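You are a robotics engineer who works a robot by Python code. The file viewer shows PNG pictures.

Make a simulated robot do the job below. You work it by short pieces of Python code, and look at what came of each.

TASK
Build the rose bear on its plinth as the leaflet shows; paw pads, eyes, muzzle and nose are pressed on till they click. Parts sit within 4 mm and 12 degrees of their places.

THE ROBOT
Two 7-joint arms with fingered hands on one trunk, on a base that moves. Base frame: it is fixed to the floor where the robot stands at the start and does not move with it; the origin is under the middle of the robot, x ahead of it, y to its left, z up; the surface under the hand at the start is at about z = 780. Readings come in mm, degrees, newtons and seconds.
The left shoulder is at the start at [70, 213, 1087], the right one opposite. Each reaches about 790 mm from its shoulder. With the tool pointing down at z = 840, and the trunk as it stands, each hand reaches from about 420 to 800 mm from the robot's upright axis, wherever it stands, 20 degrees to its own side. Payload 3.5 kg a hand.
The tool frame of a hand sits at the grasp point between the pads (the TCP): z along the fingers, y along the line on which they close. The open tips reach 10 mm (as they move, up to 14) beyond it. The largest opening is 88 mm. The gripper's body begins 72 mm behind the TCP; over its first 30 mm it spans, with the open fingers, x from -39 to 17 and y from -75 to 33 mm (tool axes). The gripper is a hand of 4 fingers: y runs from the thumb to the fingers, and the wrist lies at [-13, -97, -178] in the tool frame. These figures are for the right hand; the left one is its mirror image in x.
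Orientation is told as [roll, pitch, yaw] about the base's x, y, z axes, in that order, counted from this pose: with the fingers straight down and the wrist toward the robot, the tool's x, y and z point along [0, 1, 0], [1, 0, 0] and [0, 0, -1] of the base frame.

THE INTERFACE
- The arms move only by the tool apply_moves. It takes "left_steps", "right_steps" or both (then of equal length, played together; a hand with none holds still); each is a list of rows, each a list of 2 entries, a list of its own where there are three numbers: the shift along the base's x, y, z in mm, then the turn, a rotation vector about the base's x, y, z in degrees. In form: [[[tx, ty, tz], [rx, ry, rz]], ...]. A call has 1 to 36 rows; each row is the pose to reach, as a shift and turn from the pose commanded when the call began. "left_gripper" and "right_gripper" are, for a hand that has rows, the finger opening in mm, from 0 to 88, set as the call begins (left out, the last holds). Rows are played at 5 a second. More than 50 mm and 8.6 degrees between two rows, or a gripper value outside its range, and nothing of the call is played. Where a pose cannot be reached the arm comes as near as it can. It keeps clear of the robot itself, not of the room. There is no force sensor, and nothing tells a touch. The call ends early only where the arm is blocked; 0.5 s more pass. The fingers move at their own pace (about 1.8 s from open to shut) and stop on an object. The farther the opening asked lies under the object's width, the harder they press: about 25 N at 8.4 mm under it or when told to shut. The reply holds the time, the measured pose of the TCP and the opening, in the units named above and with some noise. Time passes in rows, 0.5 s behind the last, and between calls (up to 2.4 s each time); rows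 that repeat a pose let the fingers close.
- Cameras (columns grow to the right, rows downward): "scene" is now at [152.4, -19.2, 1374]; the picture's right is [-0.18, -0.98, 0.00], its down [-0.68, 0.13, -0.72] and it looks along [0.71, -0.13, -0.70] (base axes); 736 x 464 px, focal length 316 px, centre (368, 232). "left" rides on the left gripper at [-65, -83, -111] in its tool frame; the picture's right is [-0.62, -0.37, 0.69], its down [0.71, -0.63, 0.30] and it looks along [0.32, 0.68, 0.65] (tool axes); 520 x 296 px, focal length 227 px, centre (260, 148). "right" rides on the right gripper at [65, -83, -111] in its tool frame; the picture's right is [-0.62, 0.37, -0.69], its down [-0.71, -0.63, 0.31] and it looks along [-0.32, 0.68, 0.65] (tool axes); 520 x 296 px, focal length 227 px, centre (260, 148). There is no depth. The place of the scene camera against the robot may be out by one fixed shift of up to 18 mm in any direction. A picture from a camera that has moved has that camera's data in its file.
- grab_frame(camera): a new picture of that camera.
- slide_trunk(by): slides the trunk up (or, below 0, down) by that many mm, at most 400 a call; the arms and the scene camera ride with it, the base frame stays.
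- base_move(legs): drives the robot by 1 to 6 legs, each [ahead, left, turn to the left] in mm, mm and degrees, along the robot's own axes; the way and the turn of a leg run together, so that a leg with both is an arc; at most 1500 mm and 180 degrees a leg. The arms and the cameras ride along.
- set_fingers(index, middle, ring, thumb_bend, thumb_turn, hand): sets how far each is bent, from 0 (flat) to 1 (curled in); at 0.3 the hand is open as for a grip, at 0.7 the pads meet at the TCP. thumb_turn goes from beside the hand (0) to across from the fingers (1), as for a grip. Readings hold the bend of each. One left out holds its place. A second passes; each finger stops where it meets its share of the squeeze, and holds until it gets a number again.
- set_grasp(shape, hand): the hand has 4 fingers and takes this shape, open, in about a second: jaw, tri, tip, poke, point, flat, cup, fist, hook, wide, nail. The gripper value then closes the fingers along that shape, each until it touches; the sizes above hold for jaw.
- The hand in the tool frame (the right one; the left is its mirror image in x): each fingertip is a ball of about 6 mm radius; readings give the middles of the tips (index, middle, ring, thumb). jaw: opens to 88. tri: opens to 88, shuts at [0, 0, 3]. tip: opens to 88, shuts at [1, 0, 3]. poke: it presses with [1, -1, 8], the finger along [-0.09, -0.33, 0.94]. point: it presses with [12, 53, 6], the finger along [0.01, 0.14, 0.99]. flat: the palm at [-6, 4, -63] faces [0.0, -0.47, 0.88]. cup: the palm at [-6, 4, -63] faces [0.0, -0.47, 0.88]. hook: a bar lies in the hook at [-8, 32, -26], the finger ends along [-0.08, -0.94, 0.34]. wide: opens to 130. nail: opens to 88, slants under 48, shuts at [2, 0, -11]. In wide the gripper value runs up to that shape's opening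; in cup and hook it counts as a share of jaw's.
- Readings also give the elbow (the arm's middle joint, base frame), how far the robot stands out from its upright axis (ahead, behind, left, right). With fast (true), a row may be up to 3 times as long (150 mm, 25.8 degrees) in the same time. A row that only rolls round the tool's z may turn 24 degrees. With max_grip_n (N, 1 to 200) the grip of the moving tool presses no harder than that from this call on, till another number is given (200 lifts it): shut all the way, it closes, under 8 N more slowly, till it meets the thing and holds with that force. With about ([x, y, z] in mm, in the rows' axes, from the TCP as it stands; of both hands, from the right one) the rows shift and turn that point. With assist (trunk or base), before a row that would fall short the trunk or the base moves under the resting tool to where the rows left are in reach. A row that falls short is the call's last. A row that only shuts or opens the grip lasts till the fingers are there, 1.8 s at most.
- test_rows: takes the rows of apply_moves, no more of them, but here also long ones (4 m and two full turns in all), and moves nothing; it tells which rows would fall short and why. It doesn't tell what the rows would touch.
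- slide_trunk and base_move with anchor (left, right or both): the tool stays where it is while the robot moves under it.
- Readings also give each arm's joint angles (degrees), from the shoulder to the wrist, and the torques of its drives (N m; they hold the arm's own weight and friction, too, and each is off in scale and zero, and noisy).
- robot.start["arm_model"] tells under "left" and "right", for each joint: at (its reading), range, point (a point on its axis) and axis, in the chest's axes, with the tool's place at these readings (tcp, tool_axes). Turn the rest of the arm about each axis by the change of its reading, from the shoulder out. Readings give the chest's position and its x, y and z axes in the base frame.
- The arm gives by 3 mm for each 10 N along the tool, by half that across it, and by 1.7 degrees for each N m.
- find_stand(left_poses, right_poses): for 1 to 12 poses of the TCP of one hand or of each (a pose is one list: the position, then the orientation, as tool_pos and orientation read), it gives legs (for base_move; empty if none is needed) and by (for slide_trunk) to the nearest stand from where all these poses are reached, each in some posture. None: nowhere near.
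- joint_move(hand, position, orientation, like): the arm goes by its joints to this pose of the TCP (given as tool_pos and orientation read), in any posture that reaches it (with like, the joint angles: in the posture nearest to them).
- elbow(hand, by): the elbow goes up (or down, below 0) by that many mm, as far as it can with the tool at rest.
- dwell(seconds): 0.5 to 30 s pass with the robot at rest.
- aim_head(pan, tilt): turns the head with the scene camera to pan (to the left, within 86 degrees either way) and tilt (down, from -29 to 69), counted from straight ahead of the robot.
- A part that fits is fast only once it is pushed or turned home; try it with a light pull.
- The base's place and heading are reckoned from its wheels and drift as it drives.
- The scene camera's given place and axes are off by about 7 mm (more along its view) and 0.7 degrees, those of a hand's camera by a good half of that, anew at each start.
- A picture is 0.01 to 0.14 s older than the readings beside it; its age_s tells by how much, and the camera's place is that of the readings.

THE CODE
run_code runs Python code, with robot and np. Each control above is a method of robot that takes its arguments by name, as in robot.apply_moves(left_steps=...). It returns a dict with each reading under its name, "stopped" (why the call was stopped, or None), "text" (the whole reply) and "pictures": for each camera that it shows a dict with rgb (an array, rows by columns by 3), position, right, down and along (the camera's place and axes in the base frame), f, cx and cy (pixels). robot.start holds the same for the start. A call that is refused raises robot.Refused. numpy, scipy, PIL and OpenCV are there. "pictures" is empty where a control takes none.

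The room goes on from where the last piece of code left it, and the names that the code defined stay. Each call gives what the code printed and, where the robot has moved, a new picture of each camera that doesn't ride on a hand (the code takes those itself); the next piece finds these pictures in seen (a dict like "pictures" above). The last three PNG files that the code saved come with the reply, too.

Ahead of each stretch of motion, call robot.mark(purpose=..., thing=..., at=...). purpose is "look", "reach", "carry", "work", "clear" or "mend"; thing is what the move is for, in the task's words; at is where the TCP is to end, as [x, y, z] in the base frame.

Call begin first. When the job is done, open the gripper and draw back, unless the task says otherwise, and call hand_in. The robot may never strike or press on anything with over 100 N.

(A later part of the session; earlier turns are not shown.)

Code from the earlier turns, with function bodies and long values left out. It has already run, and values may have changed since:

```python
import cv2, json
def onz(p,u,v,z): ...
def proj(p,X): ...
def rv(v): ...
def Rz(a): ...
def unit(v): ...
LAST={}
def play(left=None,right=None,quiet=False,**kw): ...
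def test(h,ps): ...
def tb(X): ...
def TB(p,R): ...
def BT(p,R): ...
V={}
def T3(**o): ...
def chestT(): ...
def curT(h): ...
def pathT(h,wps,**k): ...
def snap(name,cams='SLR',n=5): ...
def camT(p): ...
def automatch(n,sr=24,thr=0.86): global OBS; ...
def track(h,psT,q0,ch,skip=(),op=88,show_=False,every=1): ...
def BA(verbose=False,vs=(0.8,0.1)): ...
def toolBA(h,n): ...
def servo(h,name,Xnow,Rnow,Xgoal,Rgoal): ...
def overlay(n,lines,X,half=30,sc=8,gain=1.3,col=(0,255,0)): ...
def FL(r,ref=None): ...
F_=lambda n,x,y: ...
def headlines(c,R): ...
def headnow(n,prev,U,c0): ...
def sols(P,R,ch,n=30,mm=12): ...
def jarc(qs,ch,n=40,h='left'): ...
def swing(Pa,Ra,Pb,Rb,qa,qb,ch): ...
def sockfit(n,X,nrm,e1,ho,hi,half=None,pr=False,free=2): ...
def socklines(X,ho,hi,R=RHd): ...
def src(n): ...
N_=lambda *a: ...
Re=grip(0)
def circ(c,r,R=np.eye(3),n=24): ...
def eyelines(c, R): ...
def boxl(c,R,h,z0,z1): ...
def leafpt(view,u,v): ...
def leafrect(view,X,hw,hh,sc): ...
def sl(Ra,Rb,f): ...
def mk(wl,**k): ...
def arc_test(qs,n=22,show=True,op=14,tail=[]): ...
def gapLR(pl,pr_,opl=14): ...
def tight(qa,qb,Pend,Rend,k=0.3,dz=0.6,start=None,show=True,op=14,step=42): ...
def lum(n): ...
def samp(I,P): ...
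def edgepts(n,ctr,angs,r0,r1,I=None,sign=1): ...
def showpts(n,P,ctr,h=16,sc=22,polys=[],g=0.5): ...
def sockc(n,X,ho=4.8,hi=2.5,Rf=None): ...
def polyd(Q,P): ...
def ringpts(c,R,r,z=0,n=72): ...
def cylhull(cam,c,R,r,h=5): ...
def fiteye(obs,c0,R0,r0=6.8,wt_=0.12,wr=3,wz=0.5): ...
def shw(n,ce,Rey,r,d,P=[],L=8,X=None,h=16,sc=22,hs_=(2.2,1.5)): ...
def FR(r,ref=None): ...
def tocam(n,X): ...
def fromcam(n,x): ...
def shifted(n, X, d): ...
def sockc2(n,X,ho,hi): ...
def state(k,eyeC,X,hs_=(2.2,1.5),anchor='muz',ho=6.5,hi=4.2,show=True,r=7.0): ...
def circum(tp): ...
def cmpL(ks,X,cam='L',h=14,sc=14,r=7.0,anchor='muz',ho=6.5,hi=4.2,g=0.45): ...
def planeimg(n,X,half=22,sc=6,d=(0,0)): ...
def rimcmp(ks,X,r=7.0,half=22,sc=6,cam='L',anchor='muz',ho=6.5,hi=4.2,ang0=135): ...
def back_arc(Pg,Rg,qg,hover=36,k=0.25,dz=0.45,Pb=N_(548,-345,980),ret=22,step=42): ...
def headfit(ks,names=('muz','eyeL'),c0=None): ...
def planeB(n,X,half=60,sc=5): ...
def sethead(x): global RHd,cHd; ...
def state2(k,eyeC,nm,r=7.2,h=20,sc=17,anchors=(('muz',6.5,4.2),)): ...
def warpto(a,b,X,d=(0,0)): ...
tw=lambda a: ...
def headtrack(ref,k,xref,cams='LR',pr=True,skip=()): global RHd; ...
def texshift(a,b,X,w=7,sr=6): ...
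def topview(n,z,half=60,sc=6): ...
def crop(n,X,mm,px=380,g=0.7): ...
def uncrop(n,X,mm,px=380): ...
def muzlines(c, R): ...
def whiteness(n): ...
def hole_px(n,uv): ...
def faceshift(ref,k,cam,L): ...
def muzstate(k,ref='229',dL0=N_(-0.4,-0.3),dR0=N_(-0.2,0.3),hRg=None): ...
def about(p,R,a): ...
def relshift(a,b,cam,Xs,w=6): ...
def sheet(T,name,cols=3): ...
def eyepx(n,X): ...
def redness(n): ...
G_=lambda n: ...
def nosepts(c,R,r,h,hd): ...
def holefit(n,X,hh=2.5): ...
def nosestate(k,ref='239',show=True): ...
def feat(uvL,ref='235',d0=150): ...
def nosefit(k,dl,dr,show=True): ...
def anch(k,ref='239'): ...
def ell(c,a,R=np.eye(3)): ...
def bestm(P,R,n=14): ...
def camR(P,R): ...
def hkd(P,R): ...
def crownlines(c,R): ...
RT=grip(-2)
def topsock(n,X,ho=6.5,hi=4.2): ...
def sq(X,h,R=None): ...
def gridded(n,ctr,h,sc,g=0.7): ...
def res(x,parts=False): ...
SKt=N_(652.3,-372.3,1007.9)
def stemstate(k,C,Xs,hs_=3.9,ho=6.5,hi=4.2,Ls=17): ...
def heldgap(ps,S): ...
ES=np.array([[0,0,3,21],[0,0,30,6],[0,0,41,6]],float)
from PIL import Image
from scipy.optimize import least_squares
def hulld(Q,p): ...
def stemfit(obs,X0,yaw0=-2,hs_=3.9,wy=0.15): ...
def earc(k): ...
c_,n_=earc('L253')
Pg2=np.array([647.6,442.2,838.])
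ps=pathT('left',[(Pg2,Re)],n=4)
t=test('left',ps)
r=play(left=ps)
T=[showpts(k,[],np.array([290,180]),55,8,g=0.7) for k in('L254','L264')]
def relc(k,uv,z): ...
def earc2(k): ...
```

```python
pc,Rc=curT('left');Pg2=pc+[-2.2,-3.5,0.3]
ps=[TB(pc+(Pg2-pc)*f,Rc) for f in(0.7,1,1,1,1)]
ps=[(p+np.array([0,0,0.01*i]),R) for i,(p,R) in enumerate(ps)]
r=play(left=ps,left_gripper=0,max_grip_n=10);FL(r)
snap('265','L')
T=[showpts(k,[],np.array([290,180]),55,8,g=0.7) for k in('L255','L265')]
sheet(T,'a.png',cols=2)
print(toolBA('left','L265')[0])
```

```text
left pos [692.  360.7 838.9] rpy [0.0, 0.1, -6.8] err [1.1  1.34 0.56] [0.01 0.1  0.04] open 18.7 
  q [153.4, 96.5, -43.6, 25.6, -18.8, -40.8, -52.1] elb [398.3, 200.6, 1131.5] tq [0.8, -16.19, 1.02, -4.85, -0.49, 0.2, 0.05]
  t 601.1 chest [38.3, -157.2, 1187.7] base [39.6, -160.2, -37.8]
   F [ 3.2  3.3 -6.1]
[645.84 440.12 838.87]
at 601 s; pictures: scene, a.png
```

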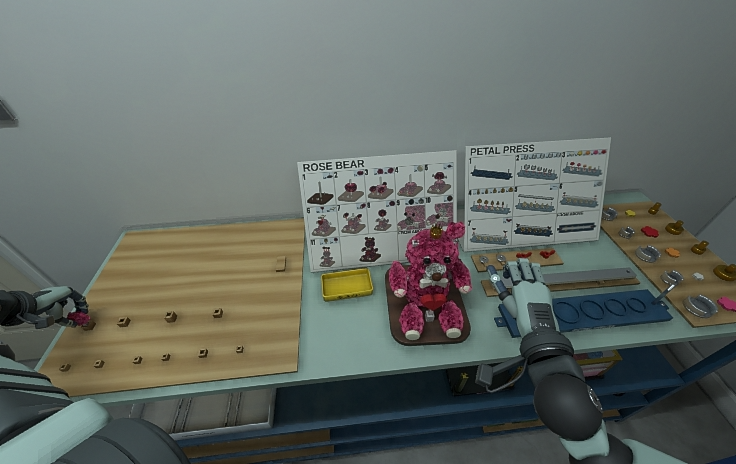

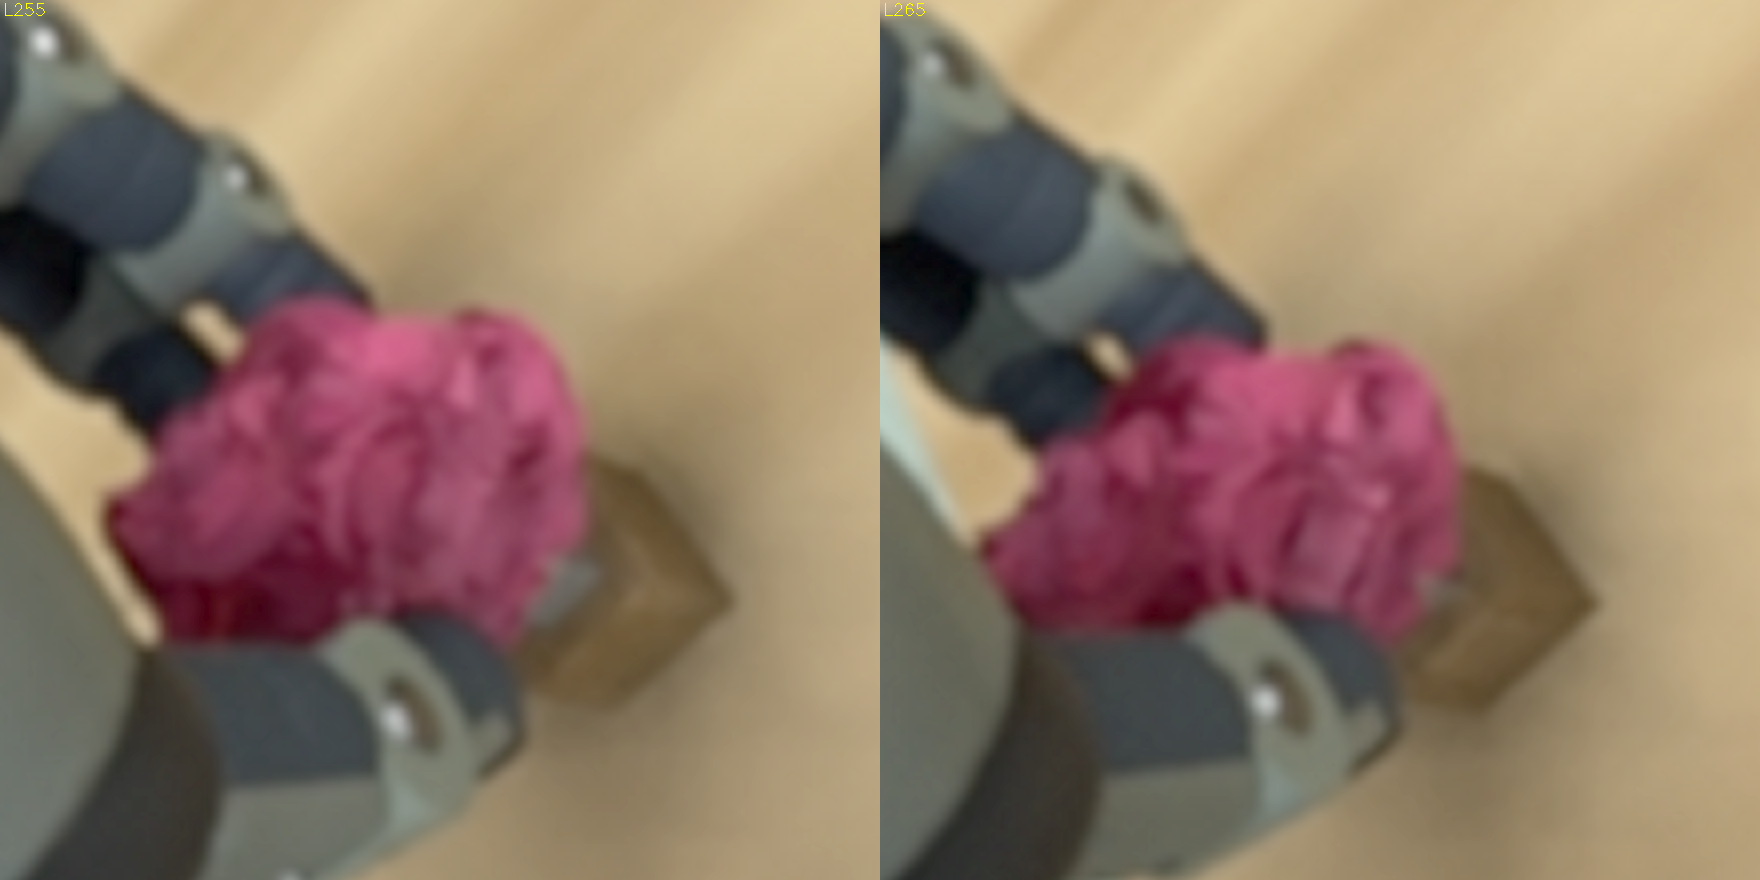

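```python
SKn=SKt+Rz(-2)@N_(0,41,-13.7);print(SKn)
Pi2=np.array([SKn[0]+0.5,SKn[1]-1.5,1055.])
robot.mark(purpose='carry',thing='ear',at=tb(Pi2).round().tolist())
pc,Rc=curT('left')
ps=[TB(pc+np.array(d),Rc) for d in([0.2,0.2,5],[0.4,0.4,13],[0.5,0.5,24],[0.5,0.5,37])]
t=test('left',ps);assert 'every row is in reach' in t
r=play(left=ps);FL(r)
snap('266','L')
T=[showpts(k,[],np.array([295,185]),50,9,g=0.7) for k in('L256','L266')]
sheet(T,'a.png',cols=2)
```

```text
[ 653.73 -331.32  994.2 ]
left pos [692.9 362.4 874.1] rpy [0.0, 0.1, -6.8] err [ 1.44  2.61 -1.24] [0.01 0.1  0.04] open 17.0 
  q [138.7, 92.1, -45.8, 24.7, -37.3, -37.3, -30.9] elb [400.1, 205.3, 1151.6] tq [0.91, -13.86, 0.7, -5.43, -0.32, 0.29, 0.05]
  t 602.7 chest [38.3, -157.0, 1187.7] base [39.6, -160.2, -37.8]
   F [ 4.6  7.  -9.9]
at 603 s; pictures: scene, a.png
```

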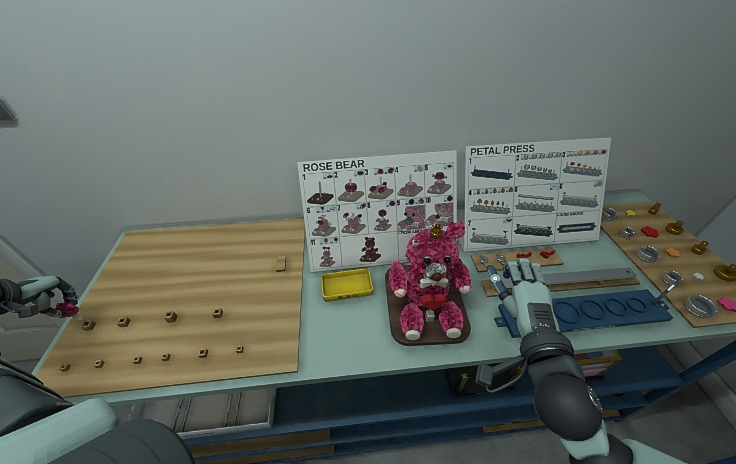

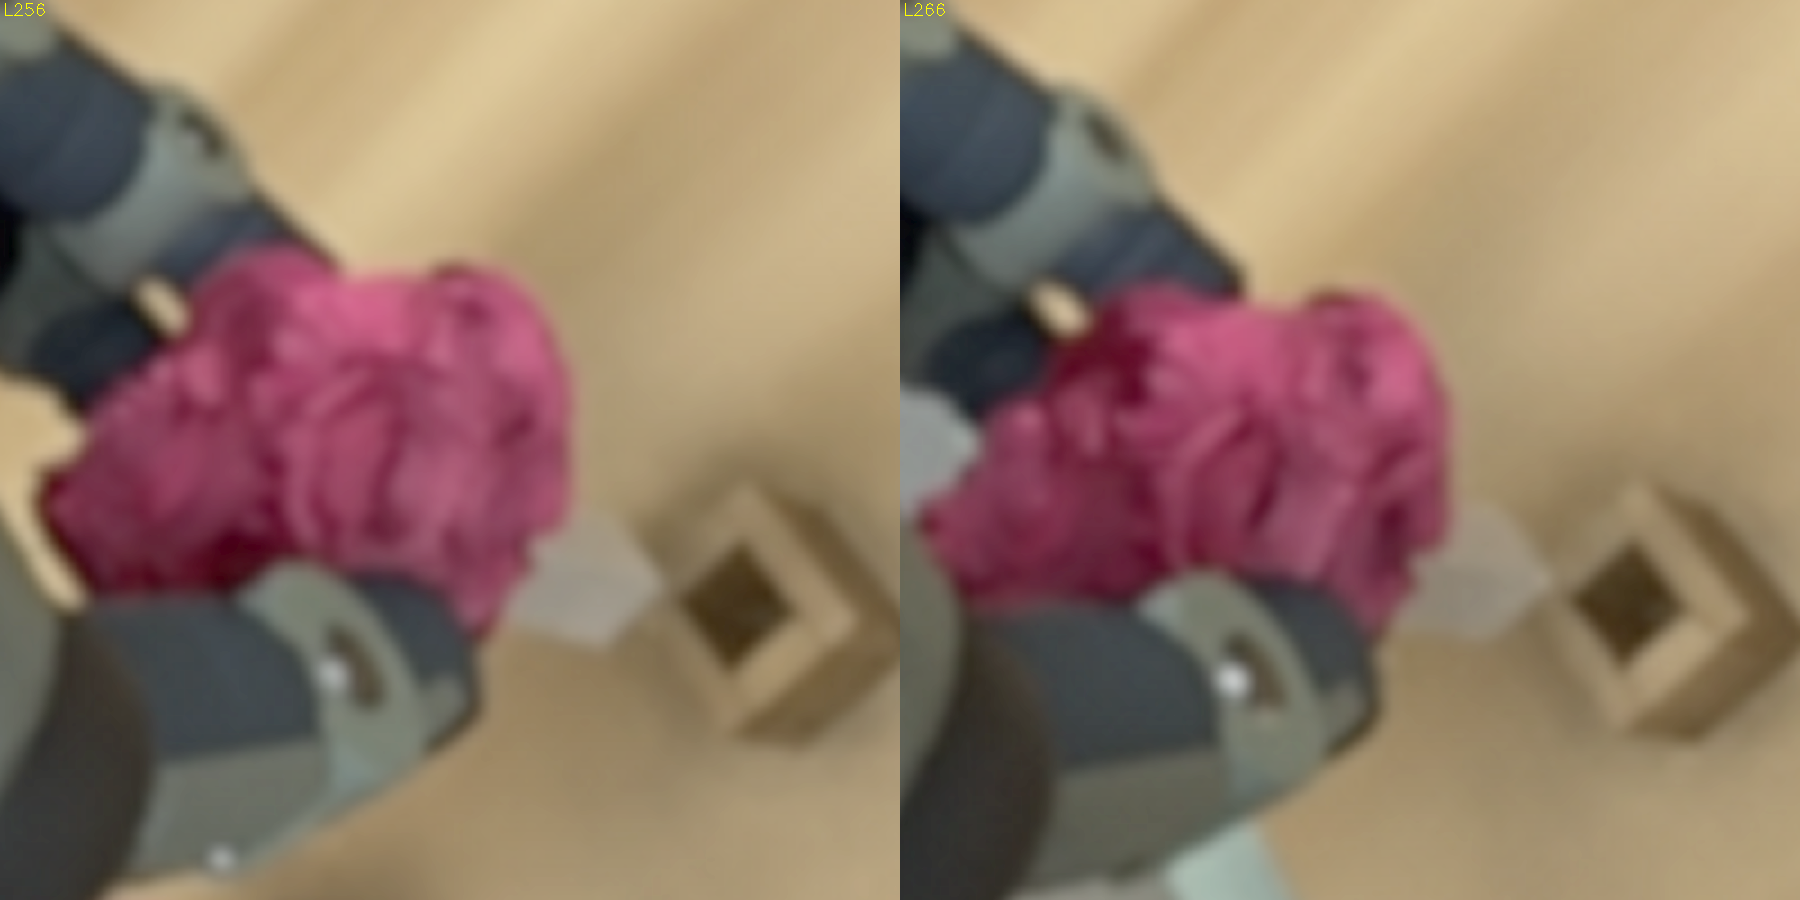

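```python
Pi2=np.array([653.6,-332.0,1055.])
w=[((655,330,915),Re),((662,200,960),Re),((675,-100,1050),Re),((662,-270,1078),RT),((Pi2[0],Pi2[1]+4,1074),RT),(Pi2,RT)]
ps=pathT('left',w,step=42,blend=0.8)
t=test('left',ps);print(len(ps),t[:200]);print(heldgap(ps,ES))
psT=[BT(*p) for p in ps]
print(track('left',psT,LAST['left_joint angles'],chestT(),op=20,skip=('ear1','ear2')))
for p,R in psT[-5:]: print(p.round())
assert 'every row is in reach' in t
r=play(left=ps)
snap('267','SLR');automatch('L267');automatch('R267');BA()
Image.fromarray(np.vstack([cv2.resize(V[k]['rgb'],None,fx=2,fy=2,interpolation=cv2.INTER_CUBIC) for k in('L267','R267')]).astype(np.uint8)).save('a.png')
pL,RL=toolBA('left','L267');print(pL)
tip=pL+RL@[1.5,0,47.7]
k='267'
lines=boxl(tip,Rz(-2),3.9,0,26)+sq(SKn,6.5)+sq(SKn,4.2)
ctr=SKn+[0,0,14]
T=[overlay(c_+k,lines,ctr,half=25,sc=14,gain=g) for c_,g in(('L',1.7),('R',1.6))]+[showpts(c_+k,[],proj(camT(V[c_+k]),ctr),25,14,g=0.7) for c_ in 'LR']
sheet(T,'b.png',cols=2)
```

```text
21 every row is in reach
left fingertips at the last pose, as now bent (base frame): [[619.0, -417.0, 1052.0], [621.0, -402.0, 1052.0], [606.0, -386.0, 1110.0], [590.0, -405.0, 1053.0]]
[(15, 'crownOn', array([ 654., -332., 1055.])), (19, 'crownOn', array([ 654., -329., 1057.])), (23, 'crownOn', array([ 654., -326., 1059.]))]
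(array([132.55,   4.27,  36.29,  84.45,  54.97, -10.72,  12.49]), array([ -0.,  16.,  27., 174., 106.]))
[ 666. -218. 1069.]
[ 662. -259. 1074.]
[ 658. -297. 1072.]
[ 655. -322. 1062.]
[ 654. -332. 1055.]
left pos [ 607.4 -405.4 1055.3] rpy [-0.1, -0.3, -8.6] err [0.09 1.44 0.3 ] [-0.14 -0.28  0.24] open 16.6 
  q [142.2, -12.8, 9.5, 91.3, 23.0, -19.9, 32.1] elb [334.5, -211.2, 1397.7] tq [13.48, 2.73, -0.96, -4.97, 0.45, 0.31, 0.14]
  t 607.9 chest [39.9, -160.7, 1187.7] base [39.6, -160.2, -37.8]
L267 108 107 shift px [0.13 0.18]
R267 30 25 shift px [-0.29 -1.52]
[ 653.   -332.07 1054.44]
at 608 s; pictures: scene, a.png, b.png
```

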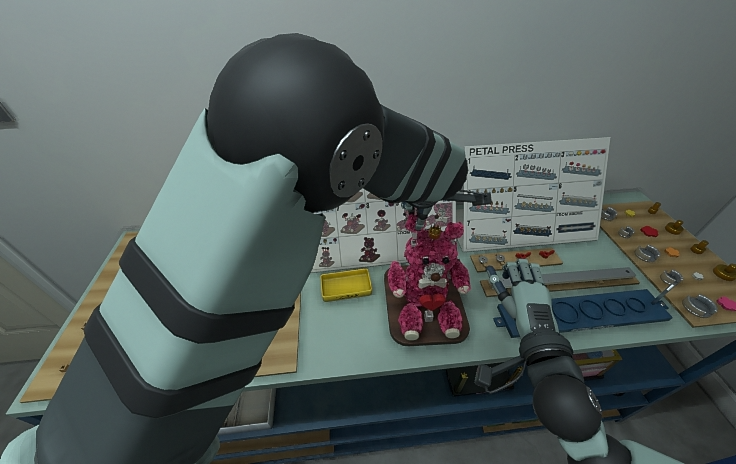

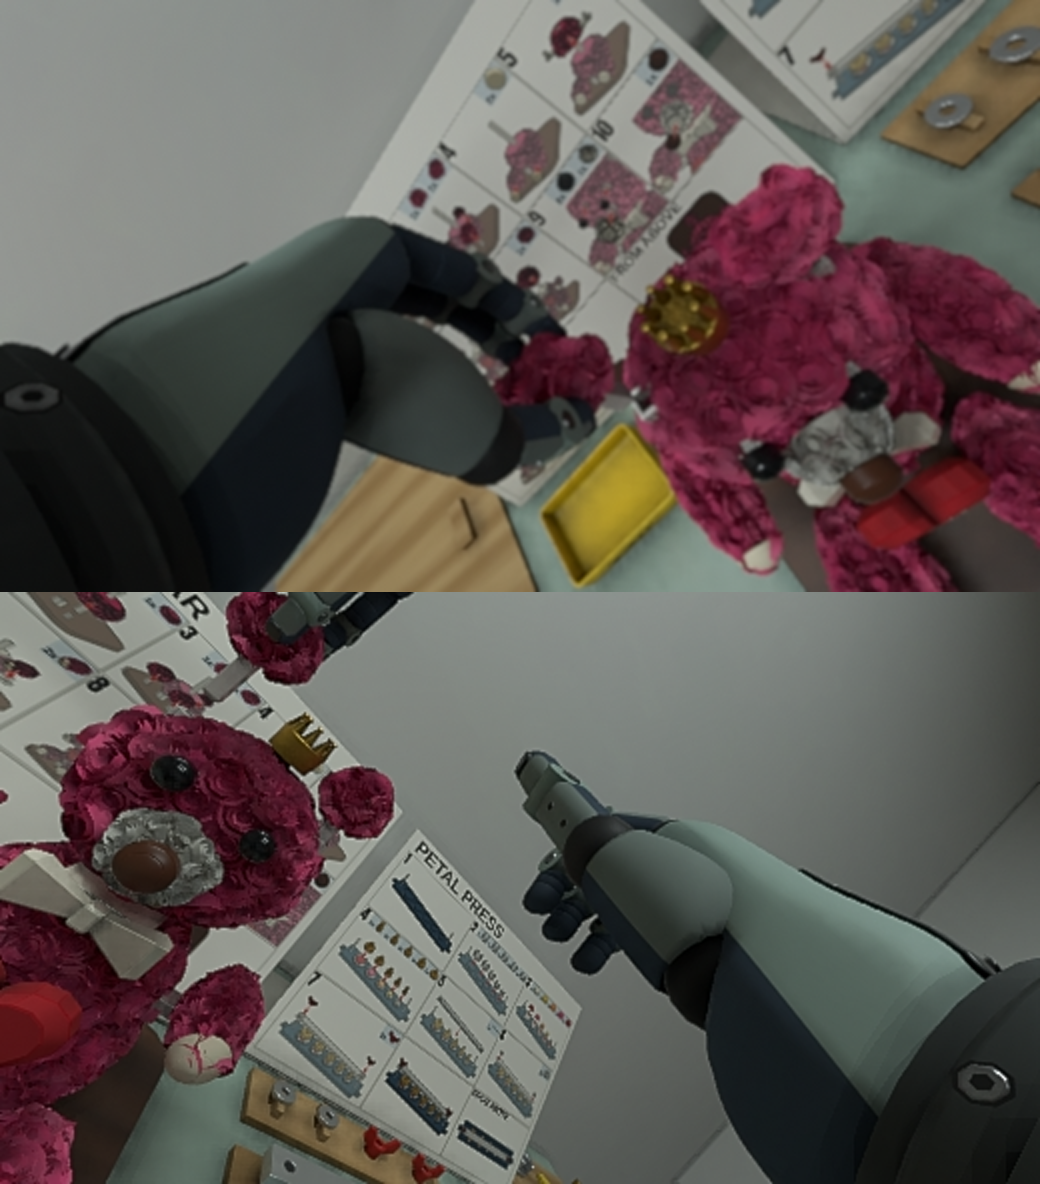

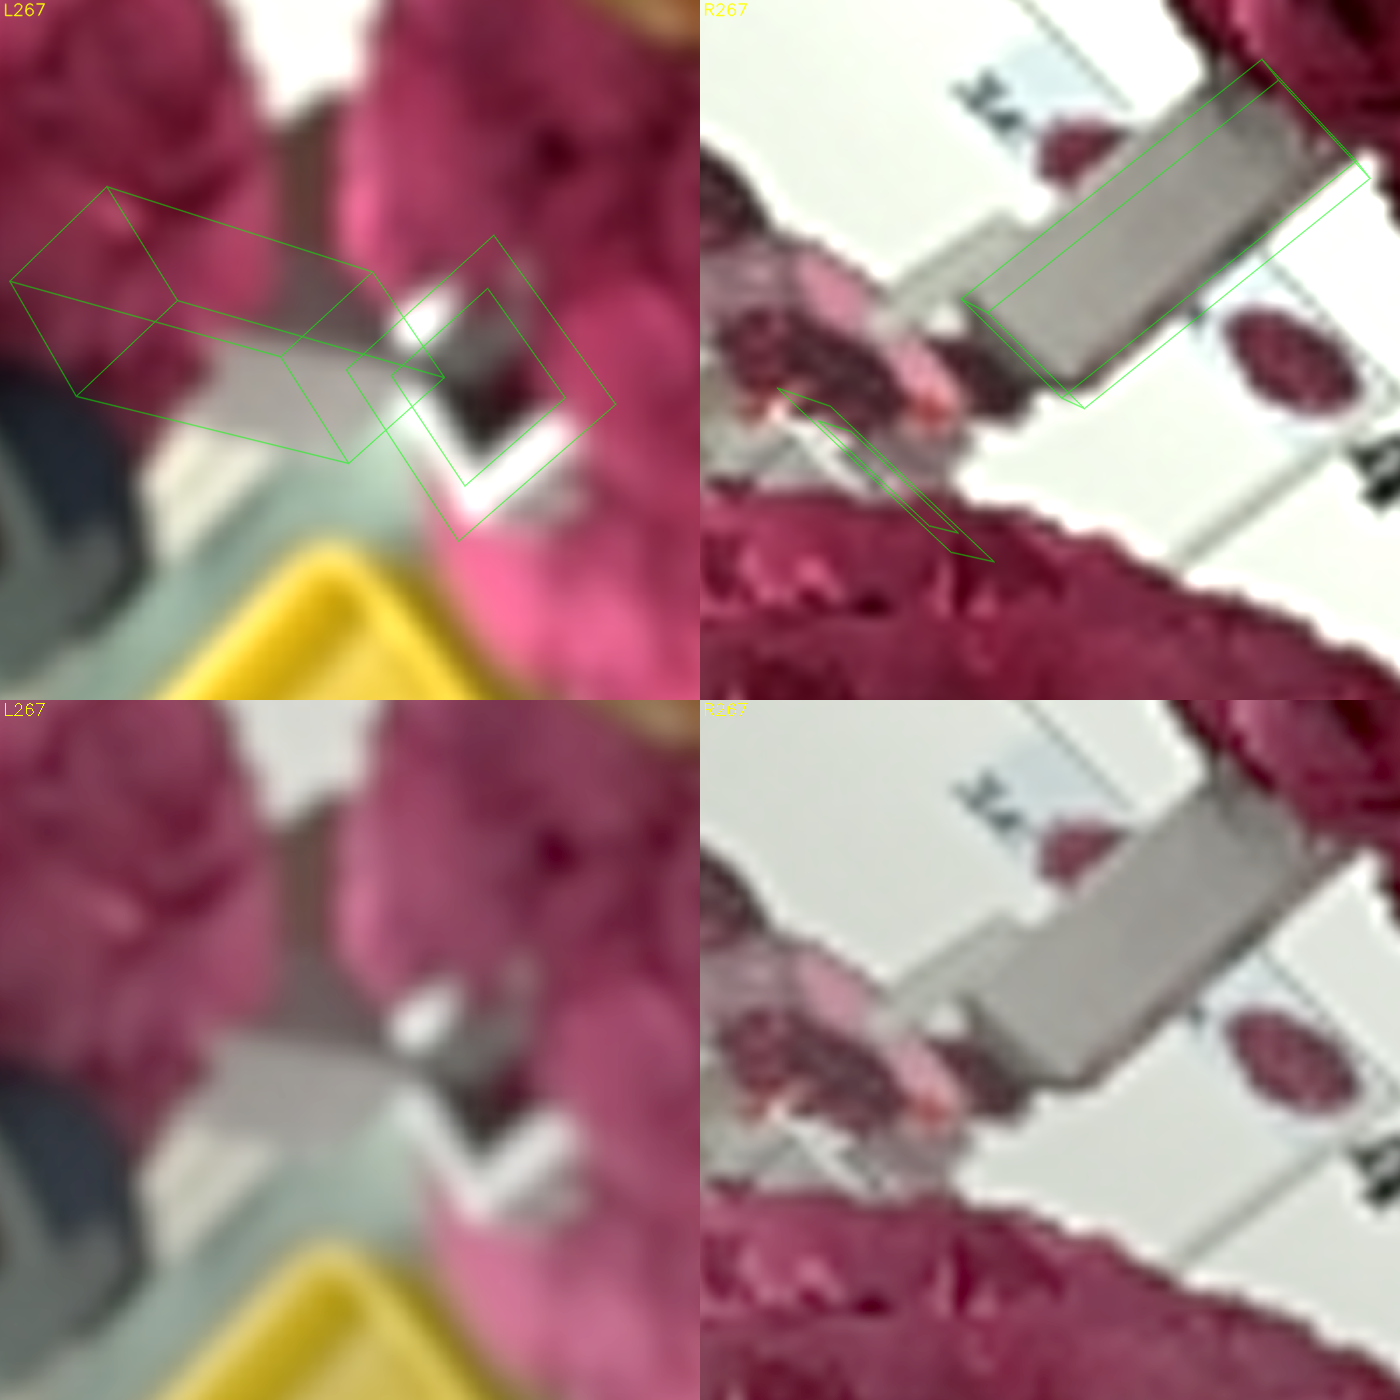

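```python
cL=np.array([314,198]);cR=np.round(proj(camT(V['R267']),tip+[0,0,10]));cS=np.round(proj(camT(V['L267']),SKn))
print(cR,cS)
T=[showpts('L266',[],cL,16,20,g=0.9),showpts('L267',[],cL,16,20,g=0.8),showpts('R267',[],cR,20,16,g=0.8)]
for k in('L257','L262','L267'):
    T.append(overlay(k,sq(SKn,6.5)+sq(SKn,4.2),SKn,half=16,sc=20,gain=1.3))
sheet(T,'a.png',cols=3)
```

```text
[114.  46.] [321. 201.]
at 608 s; pictures: a.png
```

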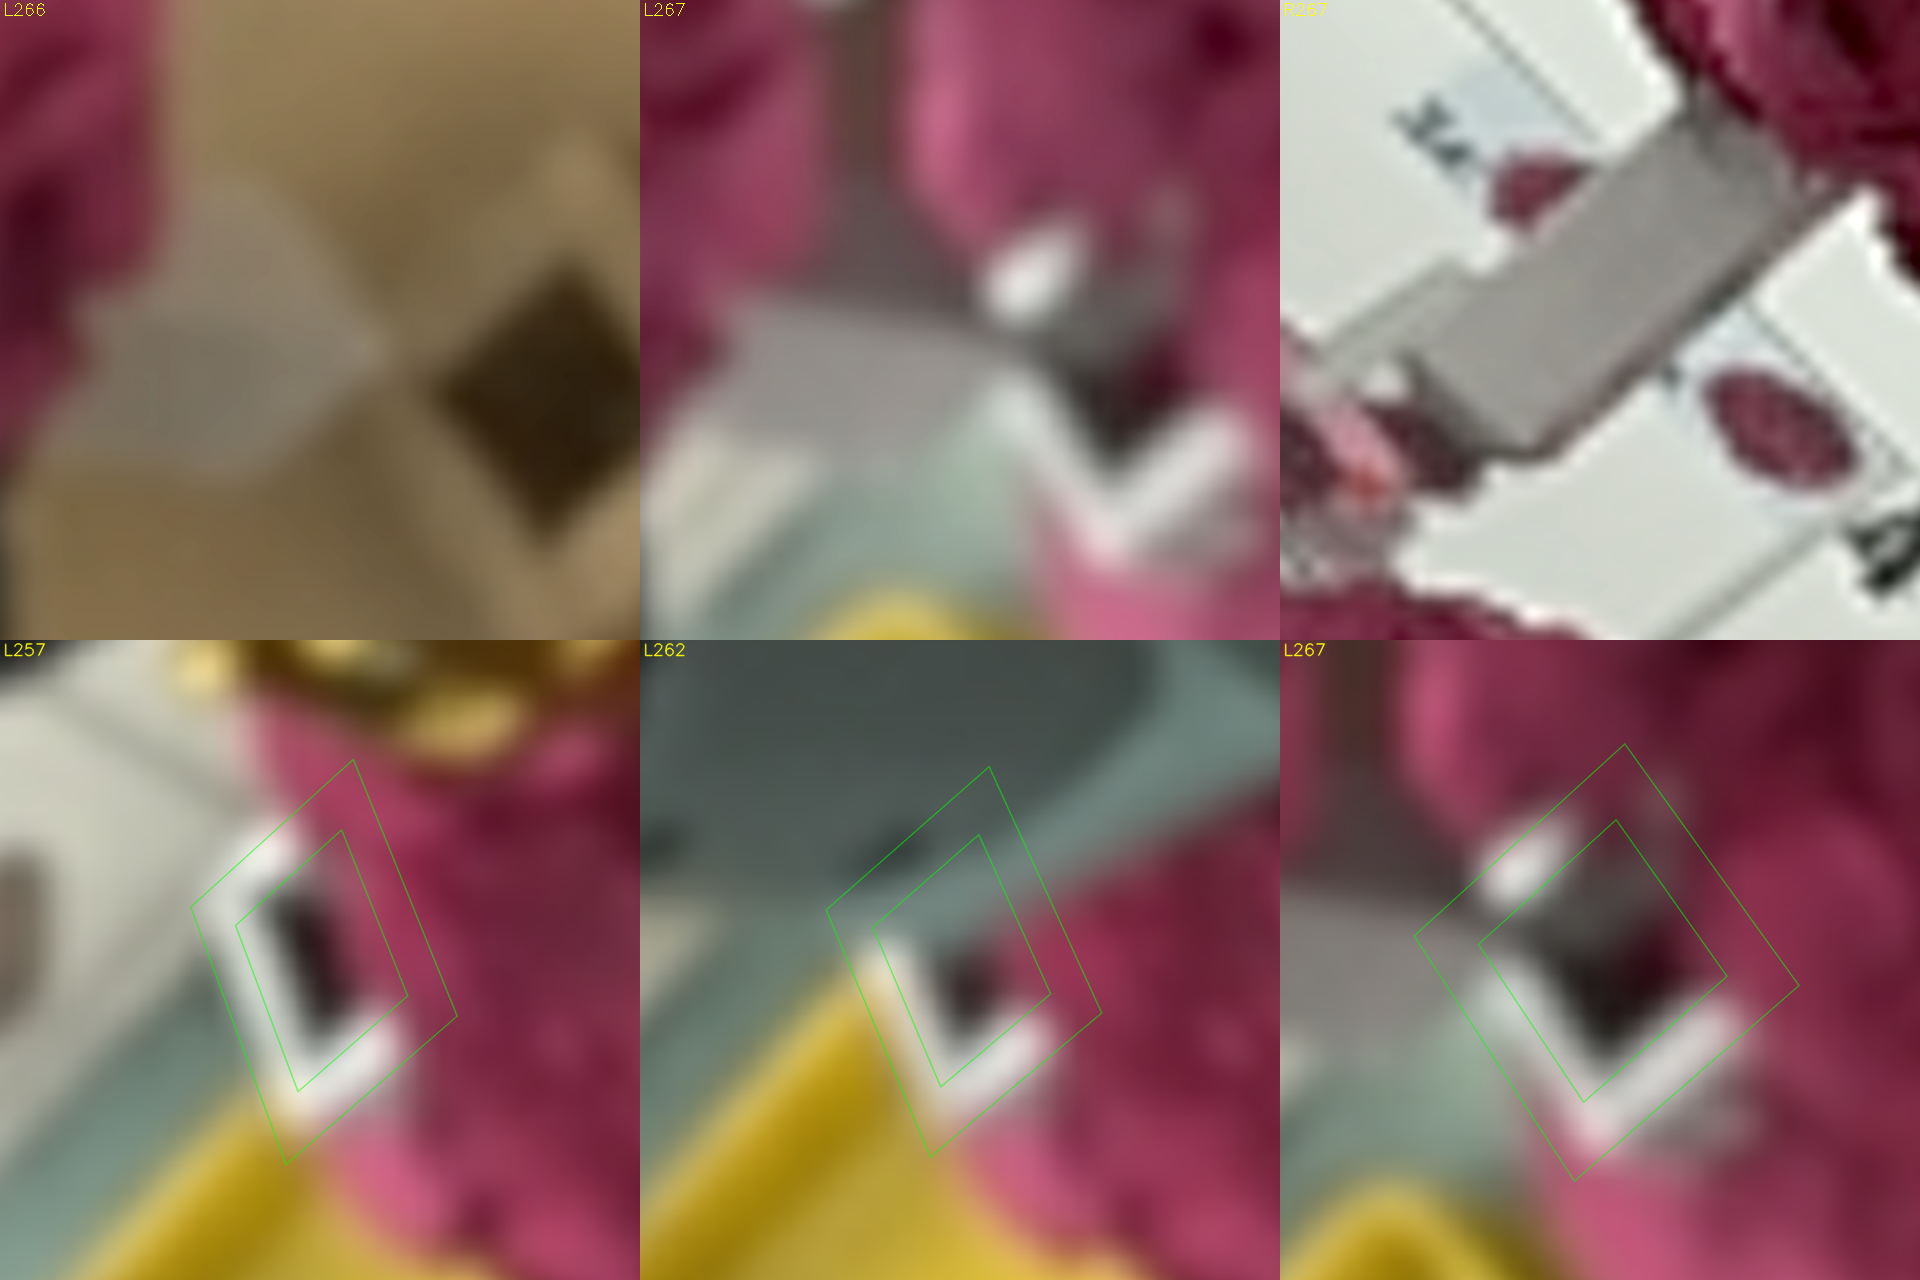

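```python
def segd(A,B,p):
    d=unit(B-A);return d[0]*(p-A)[1]-d[1]*(p-A)[0]
def stemfit2(obs,crease,X0,yaw0=-2,hs_=3.9,wy=0.15,wt=0.05):
    def model(x):
        R=rv(np.array([x[3],x[4],0]))@Rz(x[5]);return x[:3],R
    def res(x):
        c,R=model(x);P=np.array([c+R@N_(a*hs_,b*hs_,z) for z in(0,34) for a,b in((1,1),(-1,1),(-1,-1),(1,-1))]);o=[]
        for n,pp in obs.items():
            Q=proj(camT(V[n]),P);o+=[hulld(Q,p) for p in pp]
        for n,pp in crease.items():
            Q=proj(camT(V[n]),P);o+=[segd(Q[2],Q[6],p) for p in pp]
        return np.r_[o,wt*x[3],wt*x[4],wy*(x[5]-yaw0)]
    s=least_squares(res,np.r_[X0,0,0,yaw0],jac=lambda x:np.array([(res(x+0.05*e)-res(x-0.05*e))/0.1 for e in np.eye(6)]).T)
    print('fit',s.x.round(2),'res',s.fun.round(2));return model(s.x)
oL=np.array([298,182]);oR=np.array([94,26])
obs={'L267':[oL+np.array(p)/20 for p in[(70,428),(150,447),(235,465),(275,445),(335,380),(185,160),(245,175),(290,215),(340,285)]],
     'R267':[oR+np.array(p)/16 for p in[(210,270),(320,170),(395,110),(285,452),(420,335),(570,205),(130,385),(195,448)]]}
cre={'L267':[oL+np.array(p)/20 for p in[(120,300),(230,318),(340,345)]],'R267':[oR+np.array(p)/16 for p in[(262,432),(400,315),(515,210)]]}
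Xt,Rt=stemfit2(obs,cre,tip)
SKn2=np.array([654.0,-332.0,993.6])
k='267'
lines=boxl(Xt,Rt,3.9,0,26)+sq(SKn2,6.5)+sq(SKn2,4.2)
T=[overlay(c_+k,lines,ctr,half=25,sc=16,gain=g) for c_,g in(('L',1.5),('R',1.2))]
sheet(T,'a.png',cols=2)
print(Xt-SKn2,Rt[:,2])
```

```text
fit [ 655.33 -329.73 1006.22   -0.48   -4.52   -3.59] res [ 0.39 -0.01 -0.33 -0.25  0.27 -0.37 -0.29  0.39  0.28  0.32 -0.04  0.1  -0.19 -0.04  0.13 -0.17 -0.13 -0.22 -0.14 -0.5   0.22  0.19 -0.2  -0.02 -0.23 -0.24]
[ 1.33  2.27 12.62] [-0.08  0.01  1.  ]
at 608 s; pictures: a.png
```

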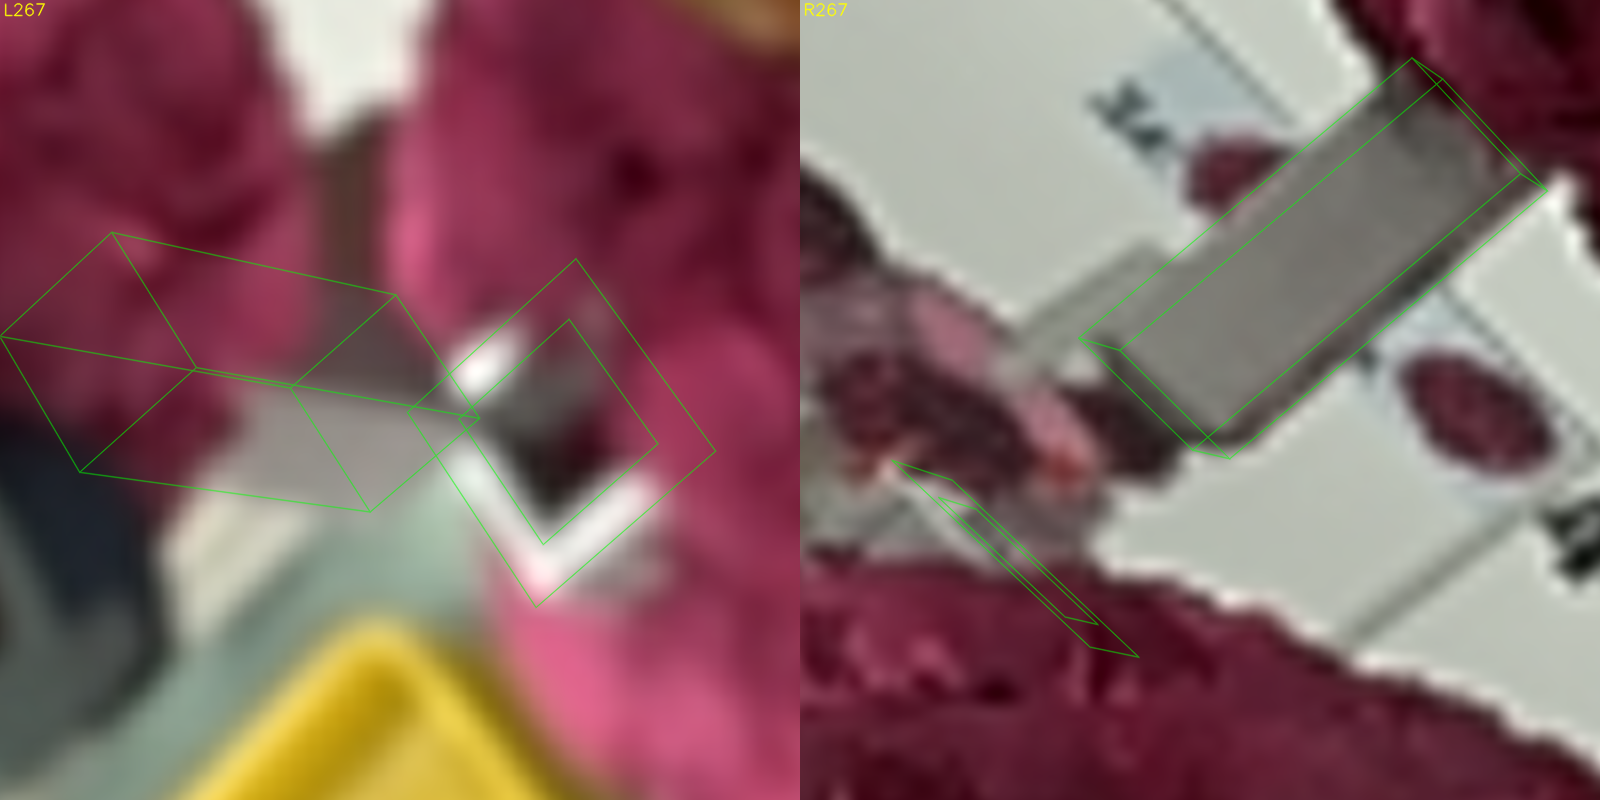

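```python
C=[tocam('L267',Xt),tocam('L267',Xt+15*Rt[:,2])]
pg,Rg=servo('left','L267',Xt,np.eye(3),SKn2+[0,0,4],rv(np.array([0.3,3.7,0.8])))
print(pg,curT('left')[0])
ps=pathT('left',[(pg,Rg)],n=3);t=test('left',ps);assert 'every row is in reach' in t
r=play(left=ps)
tqL0=np.array(r['left_joint torques'])
snap('268','LR');automatch('L268');automatch('R268');BA()
E=stemstate('268',C,SKn2)
```

```text
[ 655.45 -334.53 1046.42] [ 653.63 -332.   1055.  ]
left pos [ 610.5 -410.3 1047.4] rpy [0.3, 3.7, -8.1] err [ 1.68 -0.73  0.98] [ 0.1  -0.02 -0.08] open 16.5 
  q [139.6, -11.8, 9.0, 86.9, 22.2, -25.0, 30.7] elb [344.4, -210.9, 1389.8] tq [13.38, 3.44, -1.07, -4.83, 0.34, 0.3, 0.05]
  t 608.8 chest [40.1, -161.0, 1187.7] base [39.6, -160.2, -37.8]
L268 103 100 shift px [0.09 0.16]
R268 27 26 shift px [-0.31 -1.53]
tip-sock [ 0.19 -0.49  5.27] axis [-0.01 -0.    1.  ]
at 609 s; pictures: scene, a.png
```

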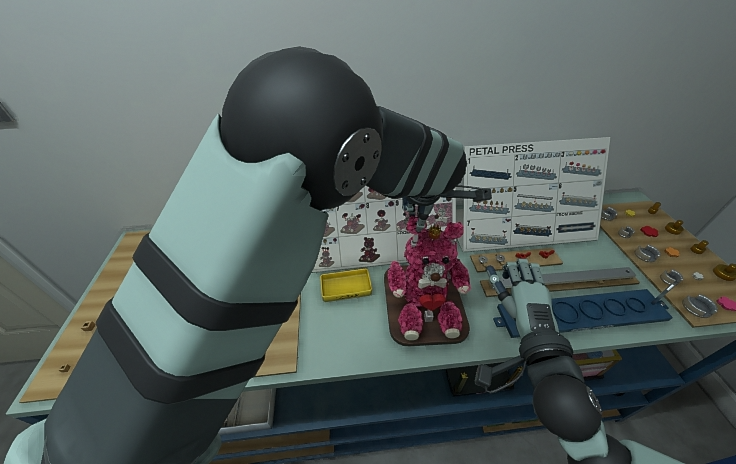

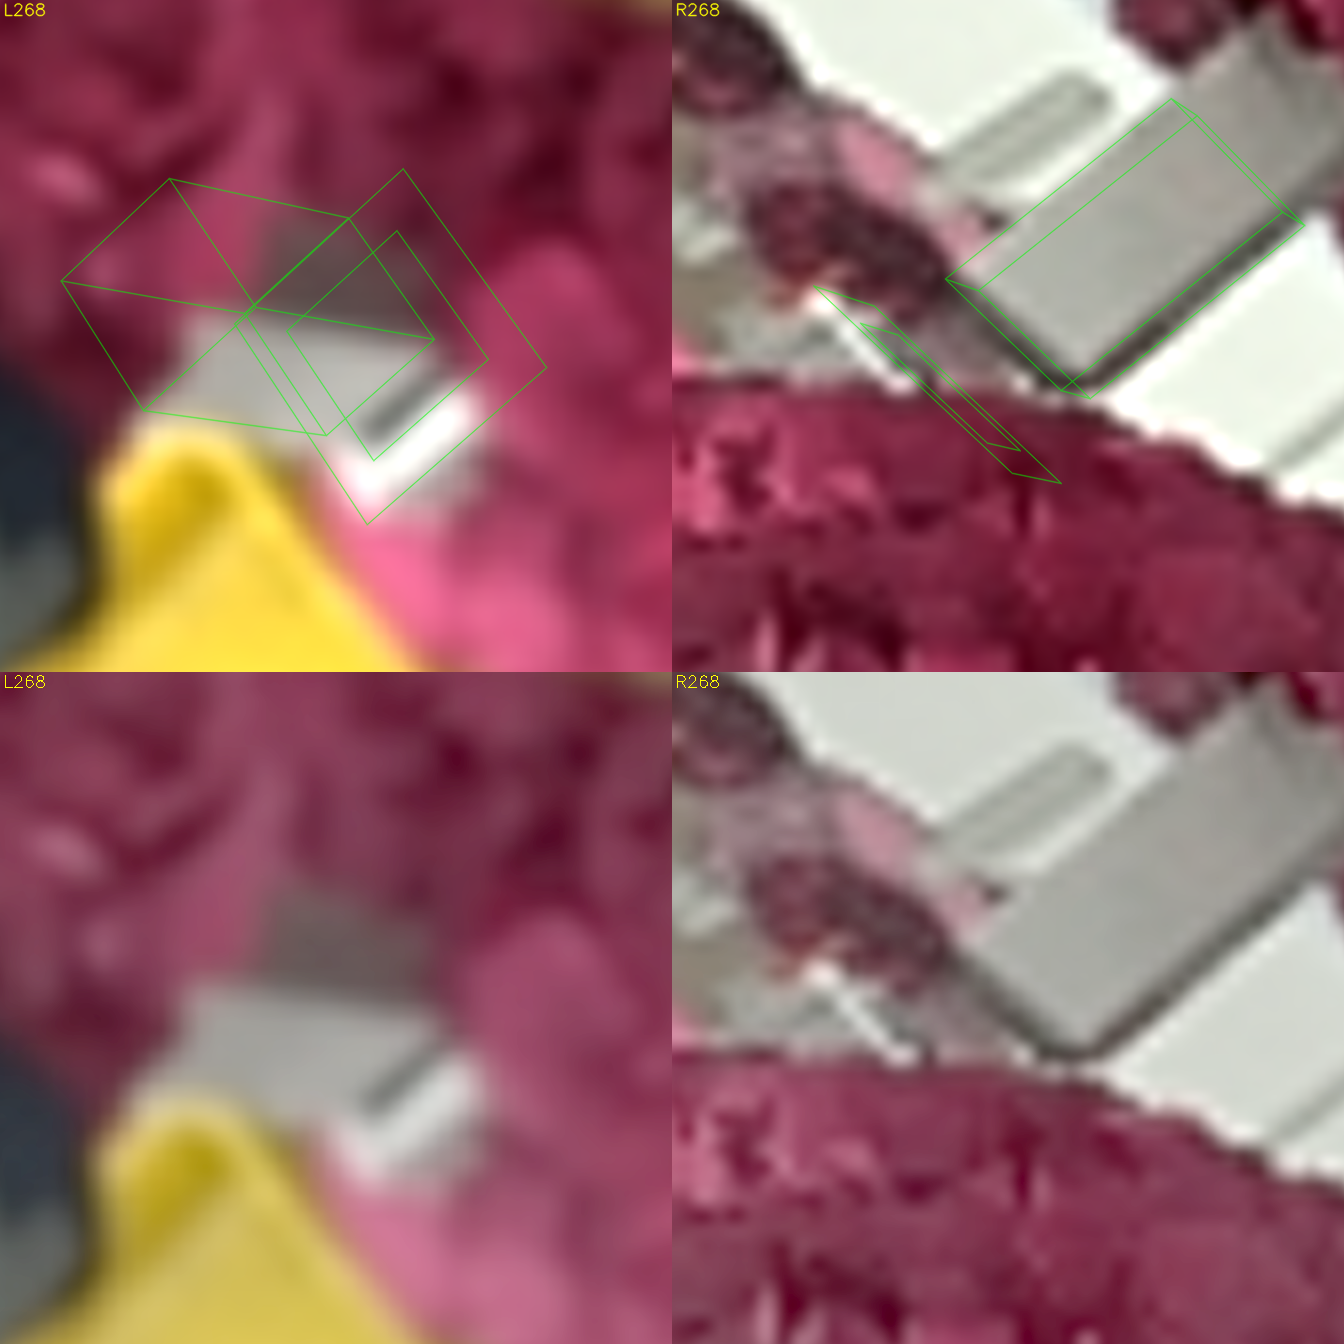

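```python
pc,Rc=curT('left')
r=play(left=pathT('left',[(pc+[0,0.4,-9.5],Rc)],n=3));FL(r)
snap('269','LR');automatch('L269');automatch('R269');BA()
E=stemstate('269',C,SKn2)
```

```text
left pos [ 608.9 -408.8 1038.8] rpy [0.3, 3.8, -8.1] err [0.04 0.38 1.88] [ 0.11  0.08 -0.08] open 16.5 
  q [138.6, -11.9, 9.0, 87.2, 22.3, -23.8, 31.1] elb [349.9, -212.1, 1383.4] tq [12.01, 2.39, -0.6, -3.92, 0.14, 0.27, 0.14]
  t 609.7 chest [39.8, -160.5, 1187.8] base [39.6, -160.2, -37.8]
   F [-0.8 -0.7 -2.6]
L269 103 98 shift px [0.87 0.67]
R269 23 20 shift px [-0.3  -1.48]
tip-sock [-0.04  0.36 -3.48] axis [-0.01 -0.    1.  ]
at 610 s; pictures: scene, a.png
```

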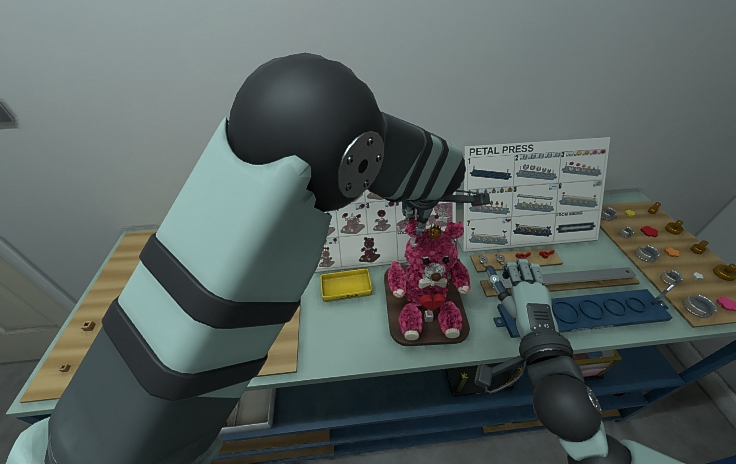

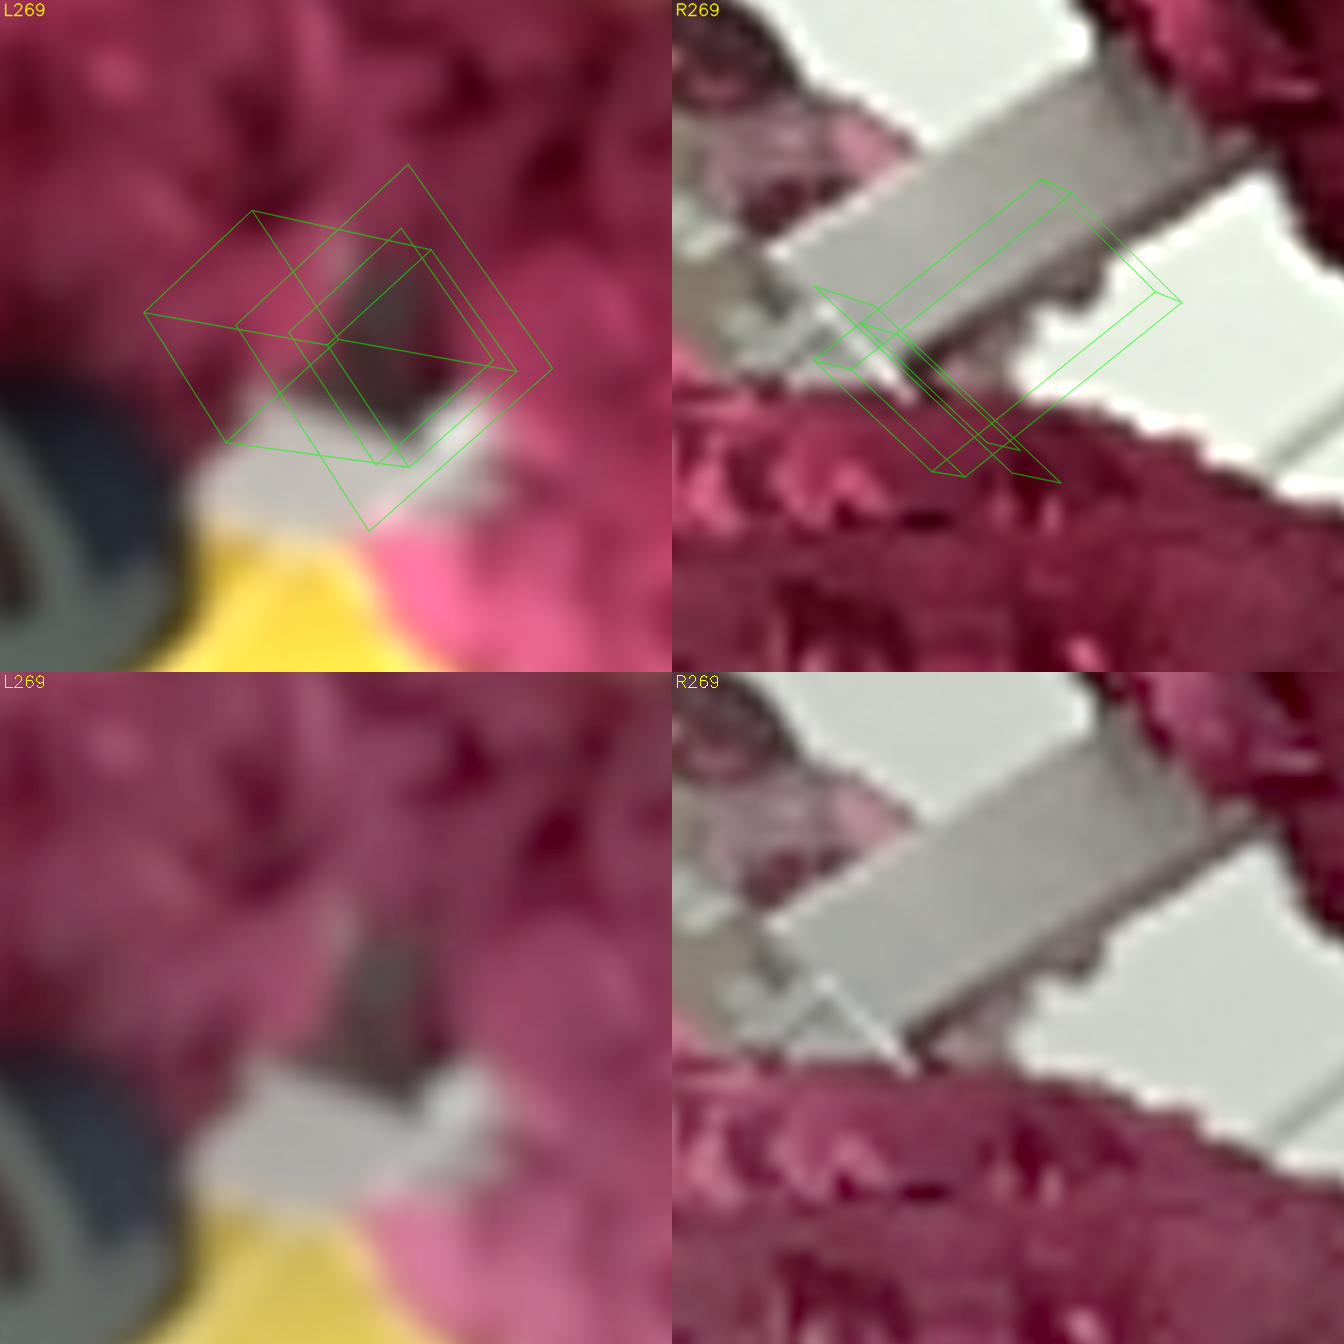

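```python
pc,Rc=curT('left')
robot.mark(purpose='mend',thing='ear',at=tb(pc+[0,0,8]).round().tolist())
r=play(left=pathT('left',[(pc+[0,0,8],Rc)],n=2));FL(r)
snap('270','LR');automatch('L270');automatch('R270');BA()
cL=np.array([314,201]);cR=np.round(proj(camT(V['R270']),SKn2+[0,2,14]));print(cR)
T=[showpts('L270',[],cL,20,22,g=0.8),showpts('R270',[],cR,22,20,g=0.8)]
T+=[overlay(k,sq(SKn2,6.5)+sq(SKn2,4.2),SKn2,half=16,sc=27,gain=1.3) for k in('L270','R270')]
sheet(T,'a.png',cols=2)
```

```text
left pos [ 608.3 -409.6 1045.2] rpy [0.3, 3.9, -8.1] err [-0.56 -0.42  0.28] [ 0.13  0.18 -0.08] open 16.9 
  q [139.5, -11.8, 9.0, 87.2, 22.2, -24.6, 30.8] elb [347.2, -210.0, 1387.5] tq [13.76, 3.46, -0.78, -4.64, 0.39, 0.44, 0.12]
  t 611.0 chest [40.0, -160.9, 1187.7] base [39.6, -160.2, -37.8]
   F [-1.1  0.2  0.9]
L270 107 98 shift px [ 0.4 -0.4]
R270 26 24 shift px [-0.31 -1.49]
[106.  51.]
at 611 s; pictures: scene, a.png
```

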